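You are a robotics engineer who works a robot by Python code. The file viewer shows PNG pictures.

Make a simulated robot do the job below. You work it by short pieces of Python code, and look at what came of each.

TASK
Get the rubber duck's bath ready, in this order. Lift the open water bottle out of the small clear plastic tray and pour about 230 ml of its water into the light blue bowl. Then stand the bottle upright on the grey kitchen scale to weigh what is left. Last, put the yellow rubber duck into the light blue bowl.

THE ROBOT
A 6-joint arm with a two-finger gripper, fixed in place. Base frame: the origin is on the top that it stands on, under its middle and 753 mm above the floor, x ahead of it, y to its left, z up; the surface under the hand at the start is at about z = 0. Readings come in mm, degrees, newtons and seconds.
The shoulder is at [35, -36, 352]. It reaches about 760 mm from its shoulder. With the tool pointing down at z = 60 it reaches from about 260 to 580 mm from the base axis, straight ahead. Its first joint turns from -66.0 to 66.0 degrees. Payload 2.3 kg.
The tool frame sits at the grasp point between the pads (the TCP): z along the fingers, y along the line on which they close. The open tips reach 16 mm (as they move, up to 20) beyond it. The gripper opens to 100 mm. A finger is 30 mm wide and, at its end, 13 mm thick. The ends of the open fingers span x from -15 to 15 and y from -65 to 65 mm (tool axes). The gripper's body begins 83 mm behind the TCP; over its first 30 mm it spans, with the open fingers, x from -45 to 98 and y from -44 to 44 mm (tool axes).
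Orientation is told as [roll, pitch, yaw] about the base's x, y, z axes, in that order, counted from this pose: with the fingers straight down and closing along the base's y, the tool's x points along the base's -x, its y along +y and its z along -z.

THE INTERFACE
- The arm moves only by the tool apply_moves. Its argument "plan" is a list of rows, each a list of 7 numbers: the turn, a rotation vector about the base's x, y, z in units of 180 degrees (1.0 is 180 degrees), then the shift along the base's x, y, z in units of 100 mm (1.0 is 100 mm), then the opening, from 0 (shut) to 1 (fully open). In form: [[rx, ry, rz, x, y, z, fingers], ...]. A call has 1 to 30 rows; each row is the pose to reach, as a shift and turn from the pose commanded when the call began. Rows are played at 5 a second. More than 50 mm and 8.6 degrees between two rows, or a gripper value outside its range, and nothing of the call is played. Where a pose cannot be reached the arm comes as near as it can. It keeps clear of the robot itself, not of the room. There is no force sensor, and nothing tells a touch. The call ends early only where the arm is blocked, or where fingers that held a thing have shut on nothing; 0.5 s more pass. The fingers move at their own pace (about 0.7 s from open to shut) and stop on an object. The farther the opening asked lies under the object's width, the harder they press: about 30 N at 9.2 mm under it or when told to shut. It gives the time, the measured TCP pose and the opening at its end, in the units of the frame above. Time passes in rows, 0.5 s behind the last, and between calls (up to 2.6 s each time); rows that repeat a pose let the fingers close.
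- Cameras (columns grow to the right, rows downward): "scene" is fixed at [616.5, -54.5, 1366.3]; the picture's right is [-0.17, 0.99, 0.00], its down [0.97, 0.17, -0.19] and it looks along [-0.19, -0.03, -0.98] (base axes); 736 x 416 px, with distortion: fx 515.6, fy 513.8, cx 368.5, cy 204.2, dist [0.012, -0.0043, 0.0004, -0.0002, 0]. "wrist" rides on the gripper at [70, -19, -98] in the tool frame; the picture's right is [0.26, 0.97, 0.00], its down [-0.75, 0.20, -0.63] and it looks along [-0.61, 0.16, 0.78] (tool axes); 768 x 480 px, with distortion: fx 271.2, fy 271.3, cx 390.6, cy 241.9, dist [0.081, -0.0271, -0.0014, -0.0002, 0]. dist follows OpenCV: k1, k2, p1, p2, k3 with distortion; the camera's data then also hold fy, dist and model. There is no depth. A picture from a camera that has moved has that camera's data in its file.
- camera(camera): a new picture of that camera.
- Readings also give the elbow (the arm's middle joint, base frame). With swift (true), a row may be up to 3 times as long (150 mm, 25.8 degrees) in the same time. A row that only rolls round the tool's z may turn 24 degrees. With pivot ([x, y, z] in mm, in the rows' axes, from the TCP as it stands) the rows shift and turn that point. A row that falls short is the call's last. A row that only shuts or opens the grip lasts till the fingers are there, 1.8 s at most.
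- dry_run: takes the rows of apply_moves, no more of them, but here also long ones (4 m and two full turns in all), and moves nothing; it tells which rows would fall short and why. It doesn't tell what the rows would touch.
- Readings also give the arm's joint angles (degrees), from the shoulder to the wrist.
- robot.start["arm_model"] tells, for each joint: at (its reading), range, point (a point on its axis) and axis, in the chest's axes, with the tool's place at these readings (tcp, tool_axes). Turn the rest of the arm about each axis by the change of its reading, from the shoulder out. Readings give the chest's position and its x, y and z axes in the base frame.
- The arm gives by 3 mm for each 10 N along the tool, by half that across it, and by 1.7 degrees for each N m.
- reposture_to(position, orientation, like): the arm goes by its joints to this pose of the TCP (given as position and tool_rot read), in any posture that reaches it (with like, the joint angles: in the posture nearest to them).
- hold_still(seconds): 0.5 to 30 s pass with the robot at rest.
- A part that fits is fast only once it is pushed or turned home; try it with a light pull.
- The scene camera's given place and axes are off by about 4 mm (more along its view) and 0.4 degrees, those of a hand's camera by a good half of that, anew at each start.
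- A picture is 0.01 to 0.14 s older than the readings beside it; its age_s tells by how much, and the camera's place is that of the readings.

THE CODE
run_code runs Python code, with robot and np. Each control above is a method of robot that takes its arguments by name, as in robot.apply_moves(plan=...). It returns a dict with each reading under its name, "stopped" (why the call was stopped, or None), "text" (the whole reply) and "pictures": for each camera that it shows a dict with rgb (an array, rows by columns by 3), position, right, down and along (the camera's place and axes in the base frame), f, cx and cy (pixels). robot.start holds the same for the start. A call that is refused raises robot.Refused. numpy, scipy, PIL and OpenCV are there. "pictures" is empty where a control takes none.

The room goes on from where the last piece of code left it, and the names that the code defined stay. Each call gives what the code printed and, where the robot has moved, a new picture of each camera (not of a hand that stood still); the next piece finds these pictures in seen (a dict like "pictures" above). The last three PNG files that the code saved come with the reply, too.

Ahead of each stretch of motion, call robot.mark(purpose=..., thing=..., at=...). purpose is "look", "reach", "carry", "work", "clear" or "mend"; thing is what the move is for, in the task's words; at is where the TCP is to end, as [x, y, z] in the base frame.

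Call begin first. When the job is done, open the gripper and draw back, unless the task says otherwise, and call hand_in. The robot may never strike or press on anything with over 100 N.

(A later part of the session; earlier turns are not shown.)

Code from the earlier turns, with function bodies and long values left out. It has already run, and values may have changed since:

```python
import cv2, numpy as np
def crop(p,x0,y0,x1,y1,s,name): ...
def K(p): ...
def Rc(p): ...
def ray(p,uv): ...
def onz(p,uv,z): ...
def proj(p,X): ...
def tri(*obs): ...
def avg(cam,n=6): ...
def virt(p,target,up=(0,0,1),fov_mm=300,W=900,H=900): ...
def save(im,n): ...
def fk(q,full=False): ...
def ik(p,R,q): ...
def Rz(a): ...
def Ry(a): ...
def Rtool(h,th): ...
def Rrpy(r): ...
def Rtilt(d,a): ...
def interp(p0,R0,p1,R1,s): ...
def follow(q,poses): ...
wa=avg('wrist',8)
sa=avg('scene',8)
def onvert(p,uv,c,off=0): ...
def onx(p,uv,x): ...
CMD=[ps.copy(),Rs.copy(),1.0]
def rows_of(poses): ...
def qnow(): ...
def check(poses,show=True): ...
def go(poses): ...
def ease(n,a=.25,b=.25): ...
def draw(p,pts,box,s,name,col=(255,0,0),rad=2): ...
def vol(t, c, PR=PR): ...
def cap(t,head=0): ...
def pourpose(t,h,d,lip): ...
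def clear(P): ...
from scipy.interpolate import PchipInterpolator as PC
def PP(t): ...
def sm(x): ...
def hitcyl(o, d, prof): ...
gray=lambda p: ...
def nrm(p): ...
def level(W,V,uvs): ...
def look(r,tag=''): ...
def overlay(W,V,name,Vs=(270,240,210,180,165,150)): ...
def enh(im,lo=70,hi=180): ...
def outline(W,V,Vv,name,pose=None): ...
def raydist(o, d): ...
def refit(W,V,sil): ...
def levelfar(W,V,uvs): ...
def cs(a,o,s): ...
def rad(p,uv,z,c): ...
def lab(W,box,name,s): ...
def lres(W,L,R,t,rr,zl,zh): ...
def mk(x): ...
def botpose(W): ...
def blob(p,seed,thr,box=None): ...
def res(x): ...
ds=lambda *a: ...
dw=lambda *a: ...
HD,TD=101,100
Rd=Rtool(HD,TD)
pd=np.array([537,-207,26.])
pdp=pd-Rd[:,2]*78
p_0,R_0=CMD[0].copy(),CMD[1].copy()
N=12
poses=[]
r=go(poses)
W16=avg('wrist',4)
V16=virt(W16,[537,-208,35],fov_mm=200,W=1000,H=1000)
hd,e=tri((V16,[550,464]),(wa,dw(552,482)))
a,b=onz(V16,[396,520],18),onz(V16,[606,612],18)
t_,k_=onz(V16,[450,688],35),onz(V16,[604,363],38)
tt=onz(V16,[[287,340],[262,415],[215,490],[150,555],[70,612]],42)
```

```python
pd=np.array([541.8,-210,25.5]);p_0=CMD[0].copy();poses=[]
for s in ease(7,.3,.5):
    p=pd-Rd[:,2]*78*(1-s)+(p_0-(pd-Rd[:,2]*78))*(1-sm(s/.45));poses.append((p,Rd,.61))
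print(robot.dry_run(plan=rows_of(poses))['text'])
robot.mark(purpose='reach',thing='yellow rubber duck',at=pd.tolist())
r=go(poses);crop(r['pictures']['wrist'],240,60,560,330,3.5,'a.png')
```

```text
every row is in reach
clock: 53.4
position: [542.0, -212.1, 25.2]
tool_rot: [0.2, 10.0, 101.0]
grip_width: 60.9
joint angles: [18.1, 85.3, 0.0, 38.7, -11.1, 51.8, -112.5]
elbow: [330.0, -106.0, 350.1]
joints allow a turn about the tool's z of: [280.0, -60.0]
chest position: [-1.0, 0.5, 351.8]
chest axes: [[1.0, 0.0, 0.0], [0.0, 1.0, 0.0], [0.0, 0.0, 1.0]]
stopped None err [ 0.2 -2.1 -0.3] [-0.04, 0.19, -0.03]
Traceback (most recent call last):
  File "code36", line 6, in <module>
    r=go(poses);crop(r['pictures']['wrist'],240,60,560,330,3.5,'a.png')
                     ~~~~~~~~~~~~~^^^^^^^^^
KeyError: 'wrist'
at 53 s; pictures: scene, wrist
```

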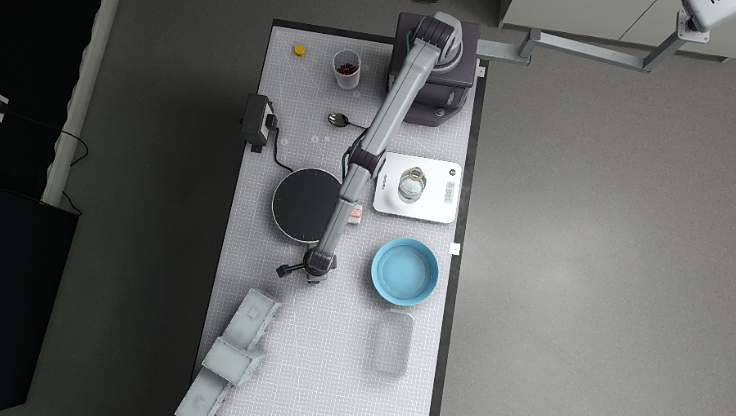

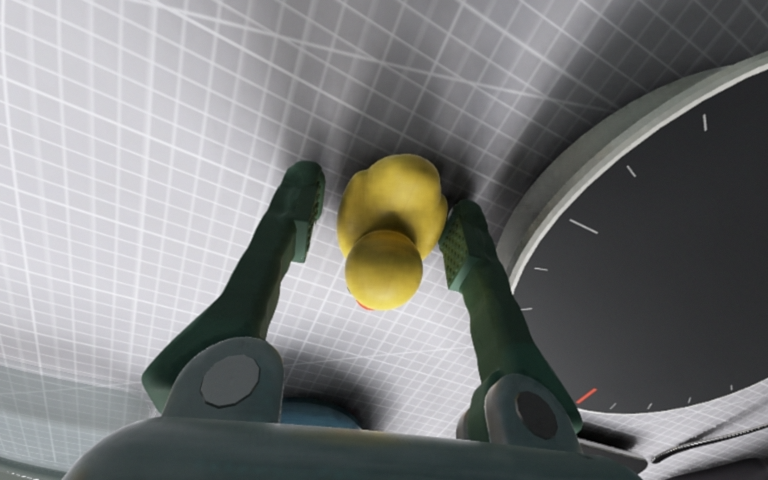

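```python
robot.mark(purpose='reach',thing='yellow rubber duck',at=pd.tolist())
r=go([(pd,Rd,.44)]);W17=avg('wrist',2);crop(W17,240,60,560,330,3.5,'a.png')
pw=np.array([520,19,25.5+17]);N=20;poses=[]
ZP=PC([0,1,3,5,8,12,15,18,20],[25.5,31,66,100,116,112,82,50,pw[2]])
for i in range(1,N+1):
    p=pd+(pw-pd)*sm((i-3)/12);p[2]=ZP(i);poses.append((p,Rd,.44))
o=follow(qnow(),[P[:2] for P in poses])
for P,q in zip(poses,o):
    pts=fk(q[:6],True)[2];segs=np.r_[np.linspace(pts[1],pts[2],30),np.linspace(pts[2],pts[4],30),np.linspace(pts[4],P[0],30)]
    print(P[0],q,round(np.linalg.norm(segs-[308,2,232],axis=1).min()))
print(robot.dry_run(plan=rows_of(poses))['text'])
```

```text
clock: 54.0
position: [542.8, -209.9, 26.7]
tool_rot: [0.2, 10.0, 101.0]
grip_width: 44.0
joint angles: [18.0, 85.2, 0.0, 39.1, -11.1, 51.6, -112.4]
elbow: [331.3, -106.0, 352.1]
joints allow a turn about the tool's z of: [280.0, -60.0]
chest position: [-1.0, 0.5, 351.8]
chest axes: [[1.0, 0.0, 0.0], [0.0, 1.0, 0.0], [0.0, 0.0, 1.0]]
stopped None err [1.  0.1 1.2] [-0.04, 0.19, -0.03]
[ 541.8 -210.    31. ] [  18.    84.1   40.3  -11.2   51.3 -112.3    0. ] 157
[ 541.8 -210.    46.2] [  18.    81.4   42.8  -11.2   51.5 -112.4    0. ] 166
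[ 541.8 -210.    66. ] [  18.    78.1   45.2  -11.1   52.3 -112.6    0. ] 177
[ 541.4 -205.5   85.2] [  17.6   74.7   48.2  -11.    52.8 -112.2    0. ] 187
[ 540.2 -193.   100. ] [  16.4   71.3   52.1  -11.2   52.4 -110.9    0. ] 196
[ 538.4 -174.2  107.9] [  14.6   68.6   56.4  -11.6   51.2 -108.6    0. ] 201
[ 536.1 -150.6  113.7] [  12.2   66.1   60.6  -12.    49.9 -105.7    0. ] 206
[ 533.6 -123.9  116. ] [   9.5   64.3   64.4  -12.5   48.5 -102.4    0. ] 209
[530.9 -95.5 115.7] [  6.5  63.   67.5 -13.   47.2 -98.8   0. ] 205
[528.2 -67.1 114.9] [  3.4  62.1  69.7 -13.4  46.4 -95.3   0. ] 202
[525.7 -40.4 113.7] [  0.5  61.7  71.2 -13.7  45.9 -92.1   0. ] 199
[523.4 -16.8 112. ] [ -2.1  61.6  72.  -13.9  45.8 -89.3   0. ] 198
[521.6   2.  105.7] [ -4.2  62.3  72.1 -14.   45.3 -86.9   0. ] 196
[520.4  14.5  93.9] [ -5.6  63.9  71.7 -14.3  44.4 -85.2   0. ] 191
[520.  19.  82.] [ -6.1  65.6  71.1 -14.6  43.4 -84.3   0. ] 184
[520.   19.   70.3] [ -6.1  67.3  70.4 -14.9  42.4 -83.9   0. ] 178
[520.   19.   58.4] [ -6.1  69.1  69.5 -15.1  41.5 -83.5   0. ] 171
[520.  19.  50.] [ -6.1  70.4  68.9 -15.3  40.9 -83.3   0. ] 166
[520.   19.   45.2] [ -6.1  71.2  68.4 -15.4  40.6 -83.2   0. ] 164
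[520.   19.   42.5] [ -6.1  71.6  68.2 -15.5  40.4 -83.1   0. ] 162
every row is in reach
at 54 s; pictures: scene, wrist, a.png
```

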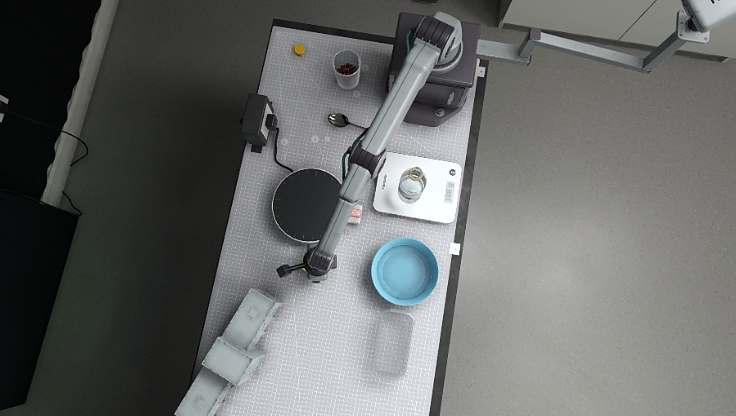

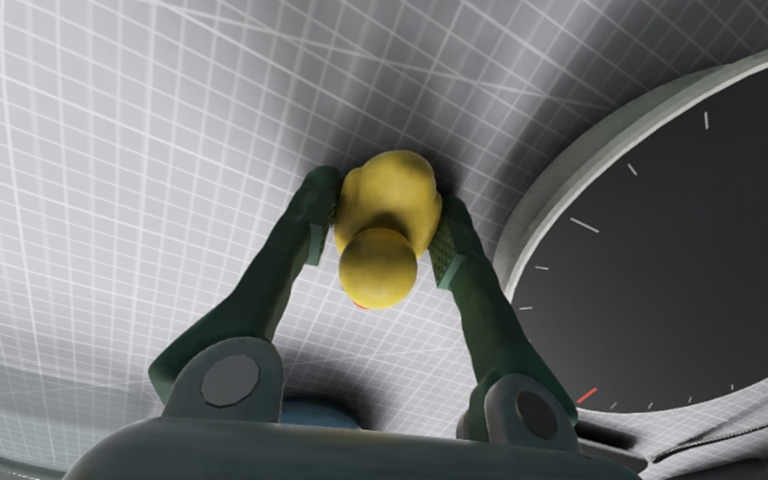

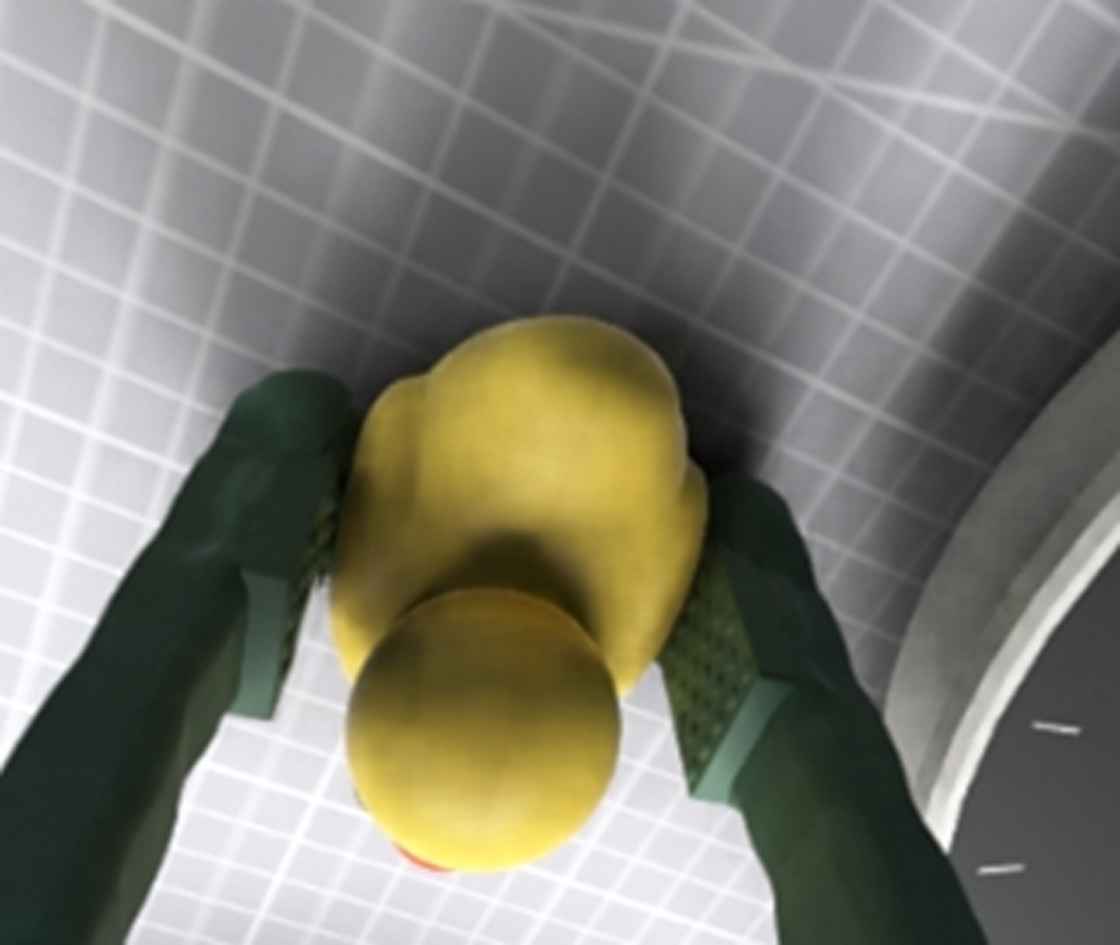

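```python
carry=poses
r=go([(pd,Rd,.365)]);W18=avg('wrist',2);crop(W18,240,60,560,330,3.5,'a.png')
```

```text
clock: 54.6
position: [542.7, -210.0, 26.6]
tool_rot: [0.2, 10.0, 101.0]
grip_width: 37.3
joint angles: [18.0, 85.2, 0.0, 39.0, -11.1, 51.6, -112.4]
elbow: [331.3, -106.0, 352.1]
joints allow a turn about the tool's z of: [280.0, -60.0]
chest position: [-1.0, 0.5, 351.8]
chest axes: [[1.0, 0.0, 0.0], [0.0, 1.0, 0.0], [0.0, 0.0, 1.0]]
stopped None err [0.9 0.  1.1] [-0.04, 0.19, -0.03]
at 55 s; pictures: scene, wrist, a.png
```

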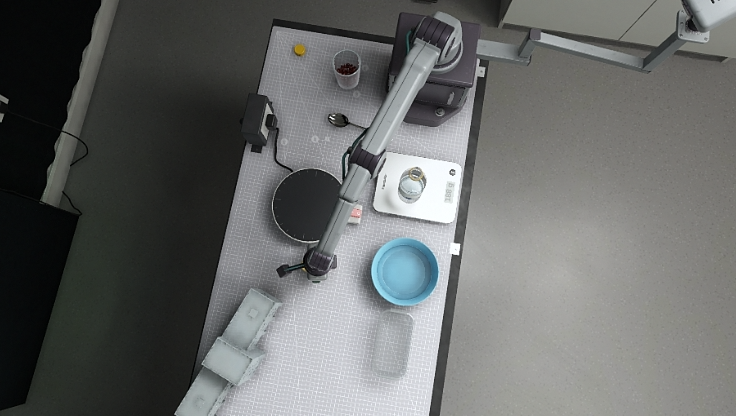

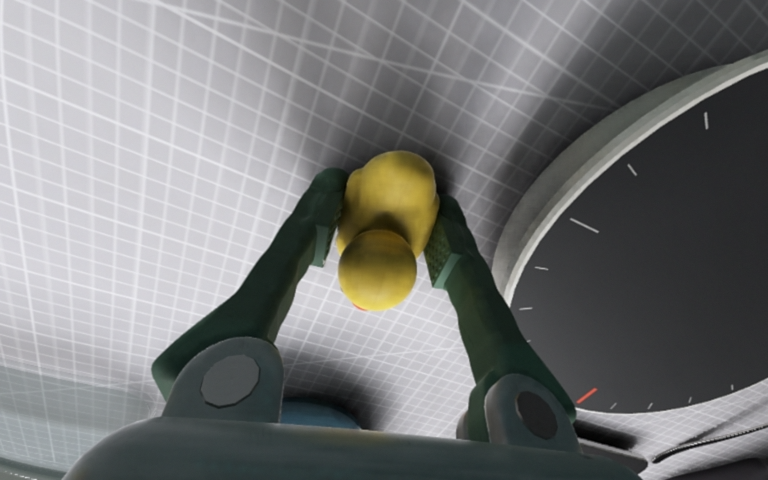

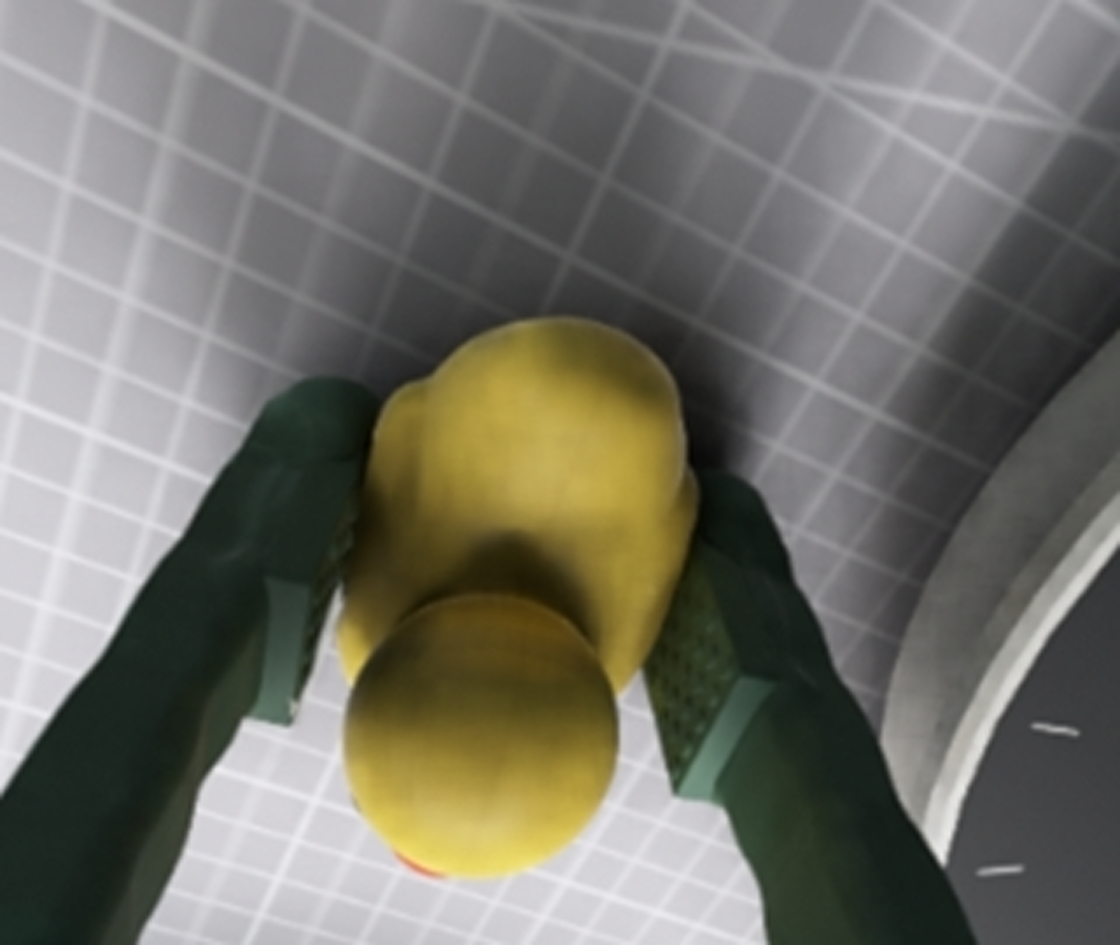

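```python
robot.mark(purpose='carry',thing='yellow rubber duck into the light blue bowl',at=pw.tolist())
r=go([(P[0],P[1],.365) for P in carry]);W19=avg('wrist',2);crop(W19,140,20,660,420,2.2,'a.png')
```

```text
clock: 58.9
position: [520.8, 18.7, 42.2]
tool_rot: [0.2, 10.0, 101.0]
grip_width: 36.7
joint angles: [-6.1, 71.7, 0.0, 67.8, -15.2, 40.8, -83.4]
elbow: [338.2, 37.8, 420.9]
joints allow a turn about the tool's z of: [250.0, -90.0]
chest position: [-1.0, 0.5, 351.8]
chest axes: [[1.0, 0.0, 0.0], [0.0, 1.0, 0.0], [0.0, 0.0, 1.0]]
stopped None err [ 0.8 -0.3 -0.3] [-0.04, 0.19, -0.03]
at 59 s; pictures: scene, wrist, a.png
```

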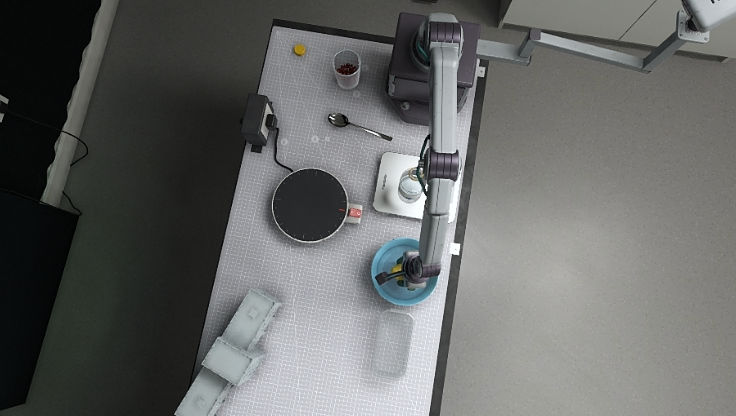

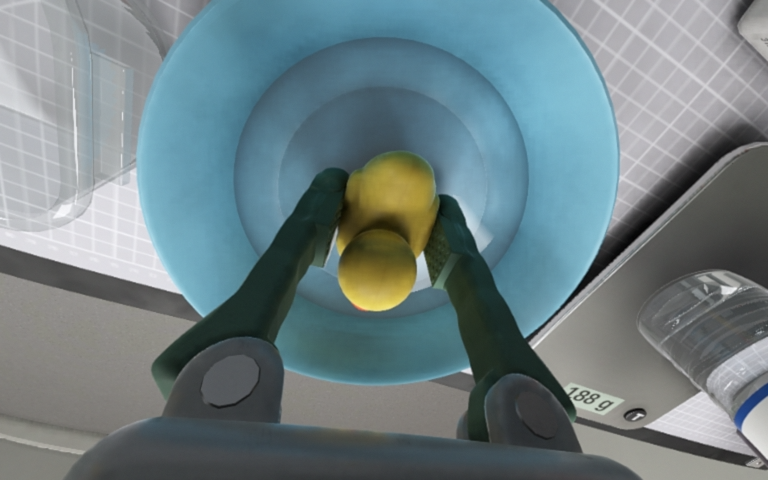

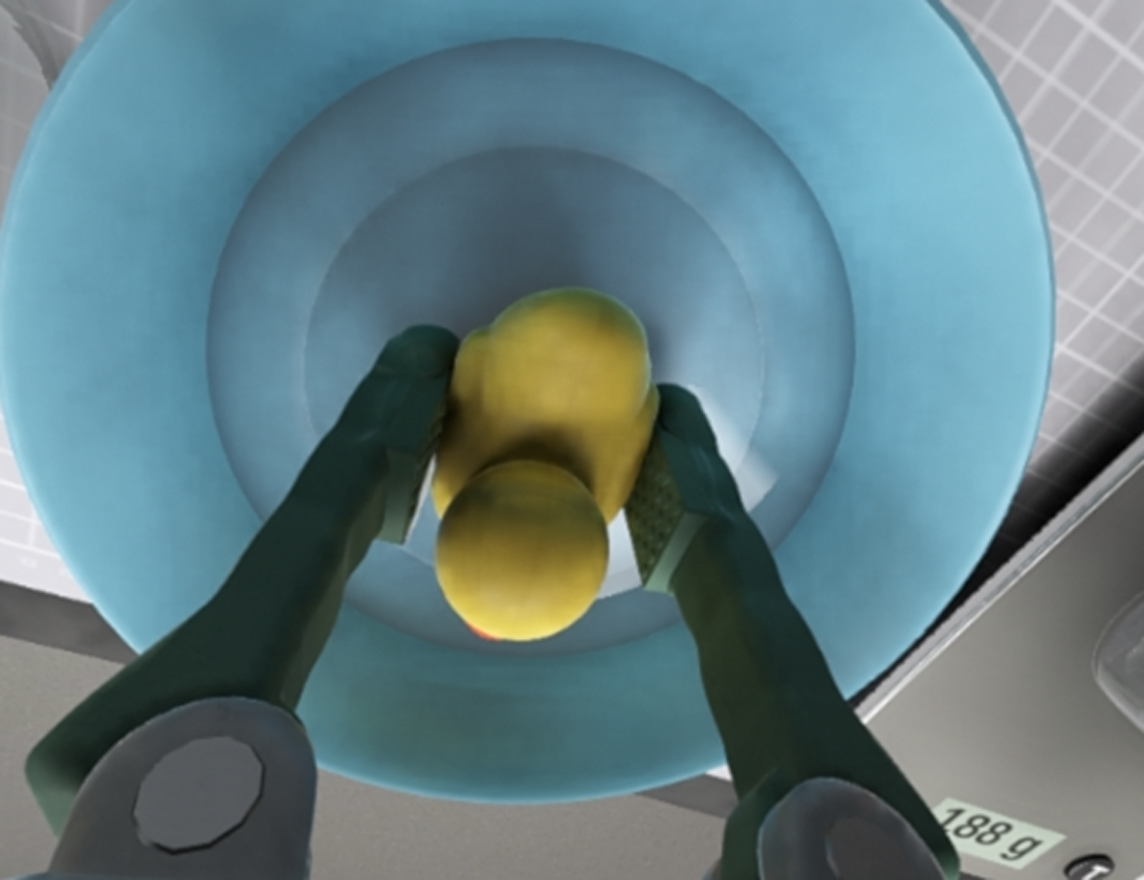

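```python
pf=np.array([505,-75,195.])
poses=[(pw,Rd,.52),(pw,Rd,.70)]
for s in ease(8,.3,.35):
    p=pw+(pf-pw)*sm((s-.3)/.7);p[2]=pw[2]+(pf[2]-pw[2])*s;poses.append((p,Rd,.70+.3*sm((s-.1)/.6)))
print(robot.dry_run(plan=rows_of(poses))['text'])
robot.mark(purpose='clear',thing='yellow rubber duck',at=pf.tolist())
r=go(poses)
```

```text
every row is in reach
clock: 61.7
position: [504.9, -75.5, 196.2]
tool_rot: [-0.1, 9.9, 101.1]
grip_width: 100.1
joint angles: [4.5, 48.3, 0.0, 78.5, -12.2, 51.1, -98.1]
elbow: [287.3, -27.3, 530.9]
joints allow a turn about the tool's z of: [270.0, -70.0]
chest position: [-1.0, 0.5, 351.8]
chest axes: [[1.0, 0.0, 0.0], [0.0, 1.0, 0.0], [0.0, 0.0, 1.0]]
stopped None err [-0.1 -0.5  1.2] [0.12, -0.08, 0.12]
at 62 s; pictures: scene, wrist
```

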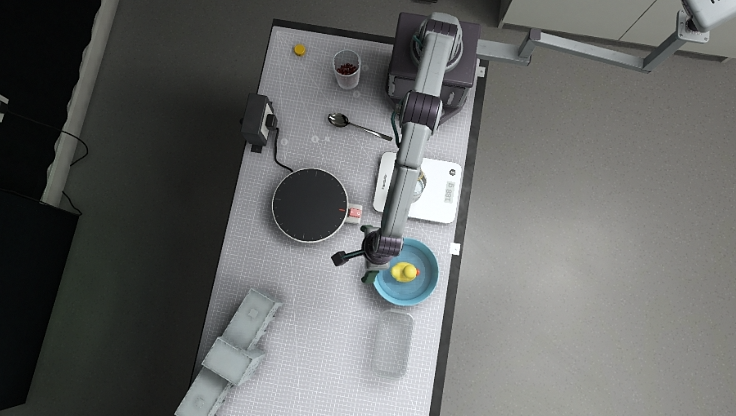

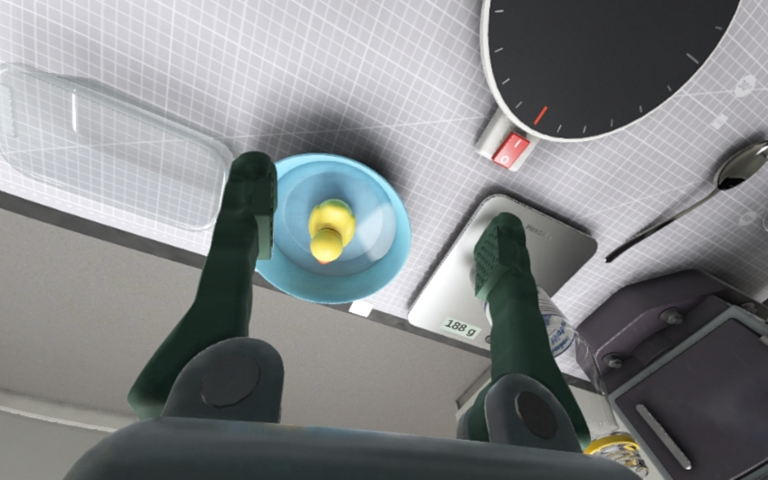

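```python
Wf=avg('wrist',2);Sf=avg('scene',2)
crop(Wf,180,80,660,420,2.5,'a.png')
crop(np.hstack([sa['rgb'][20:416,190:490],Sf['rgb'][20:416,190:490]]),0,0,600,396,2.4,'b.png')
```

```text
at 62 s; pictures: a.png, b.png
```

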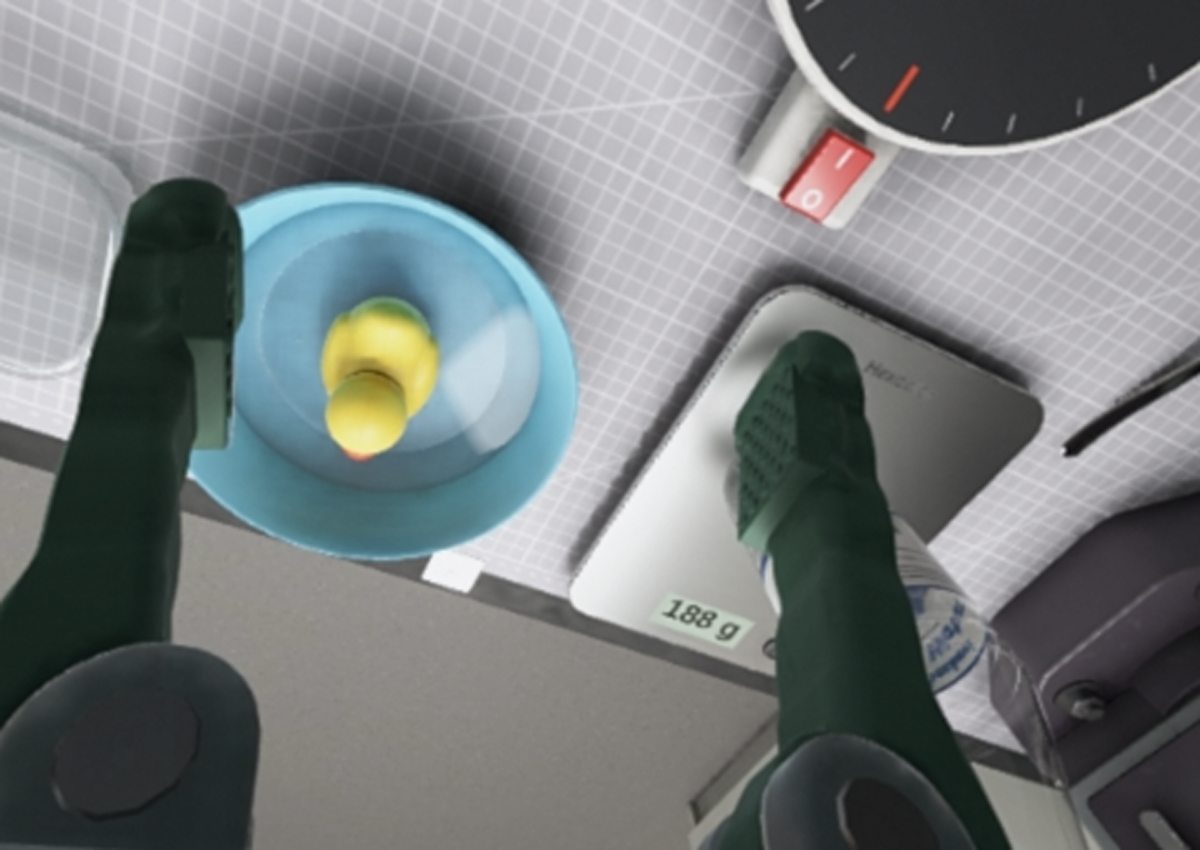

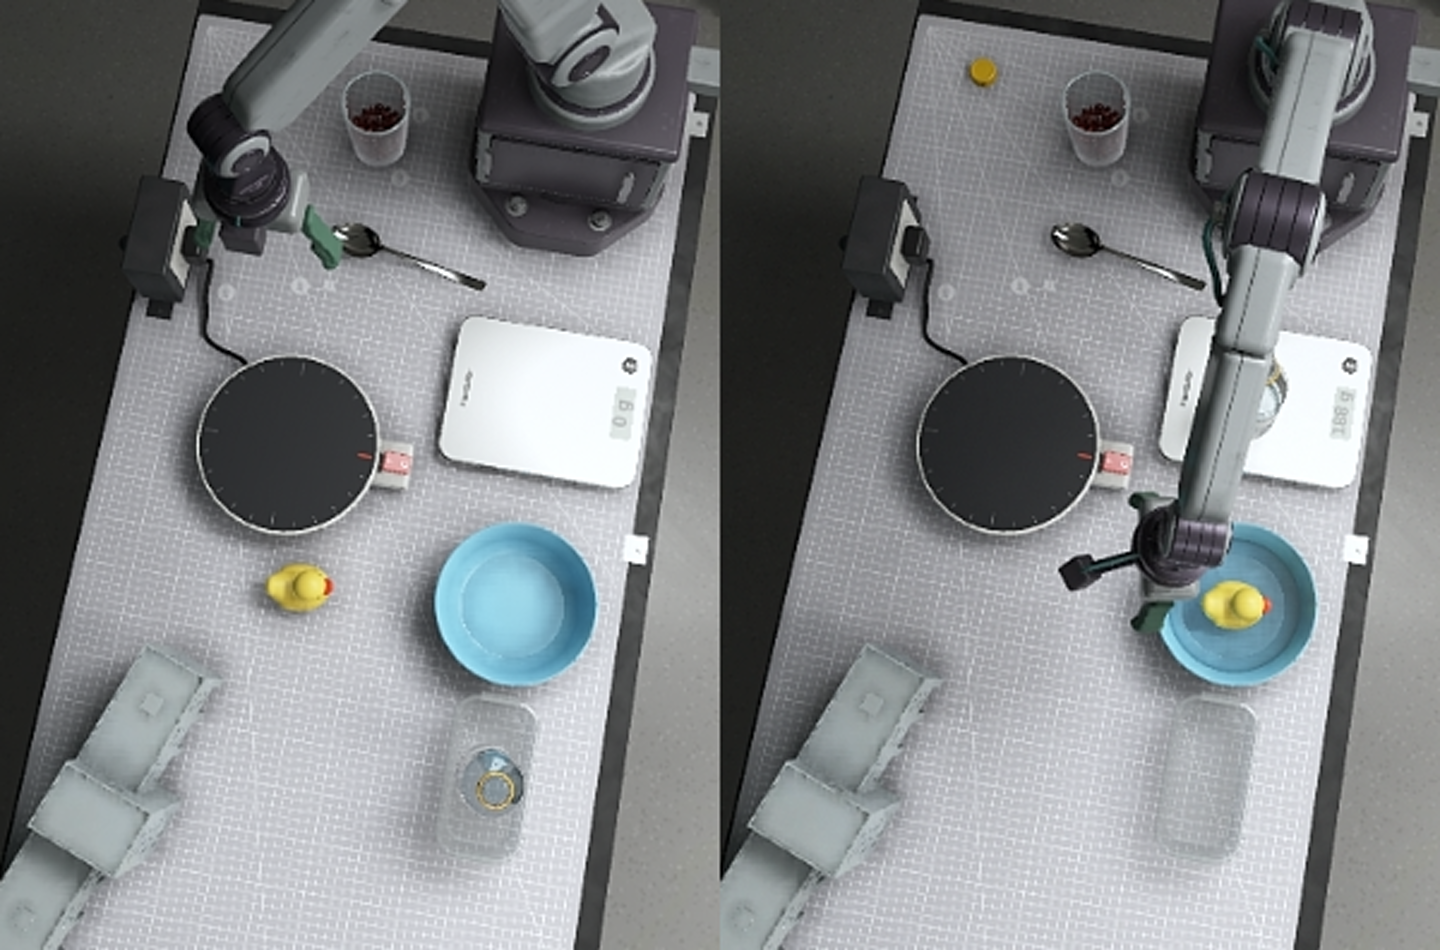

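Request:
hand_in()

```text
Handed in.
```

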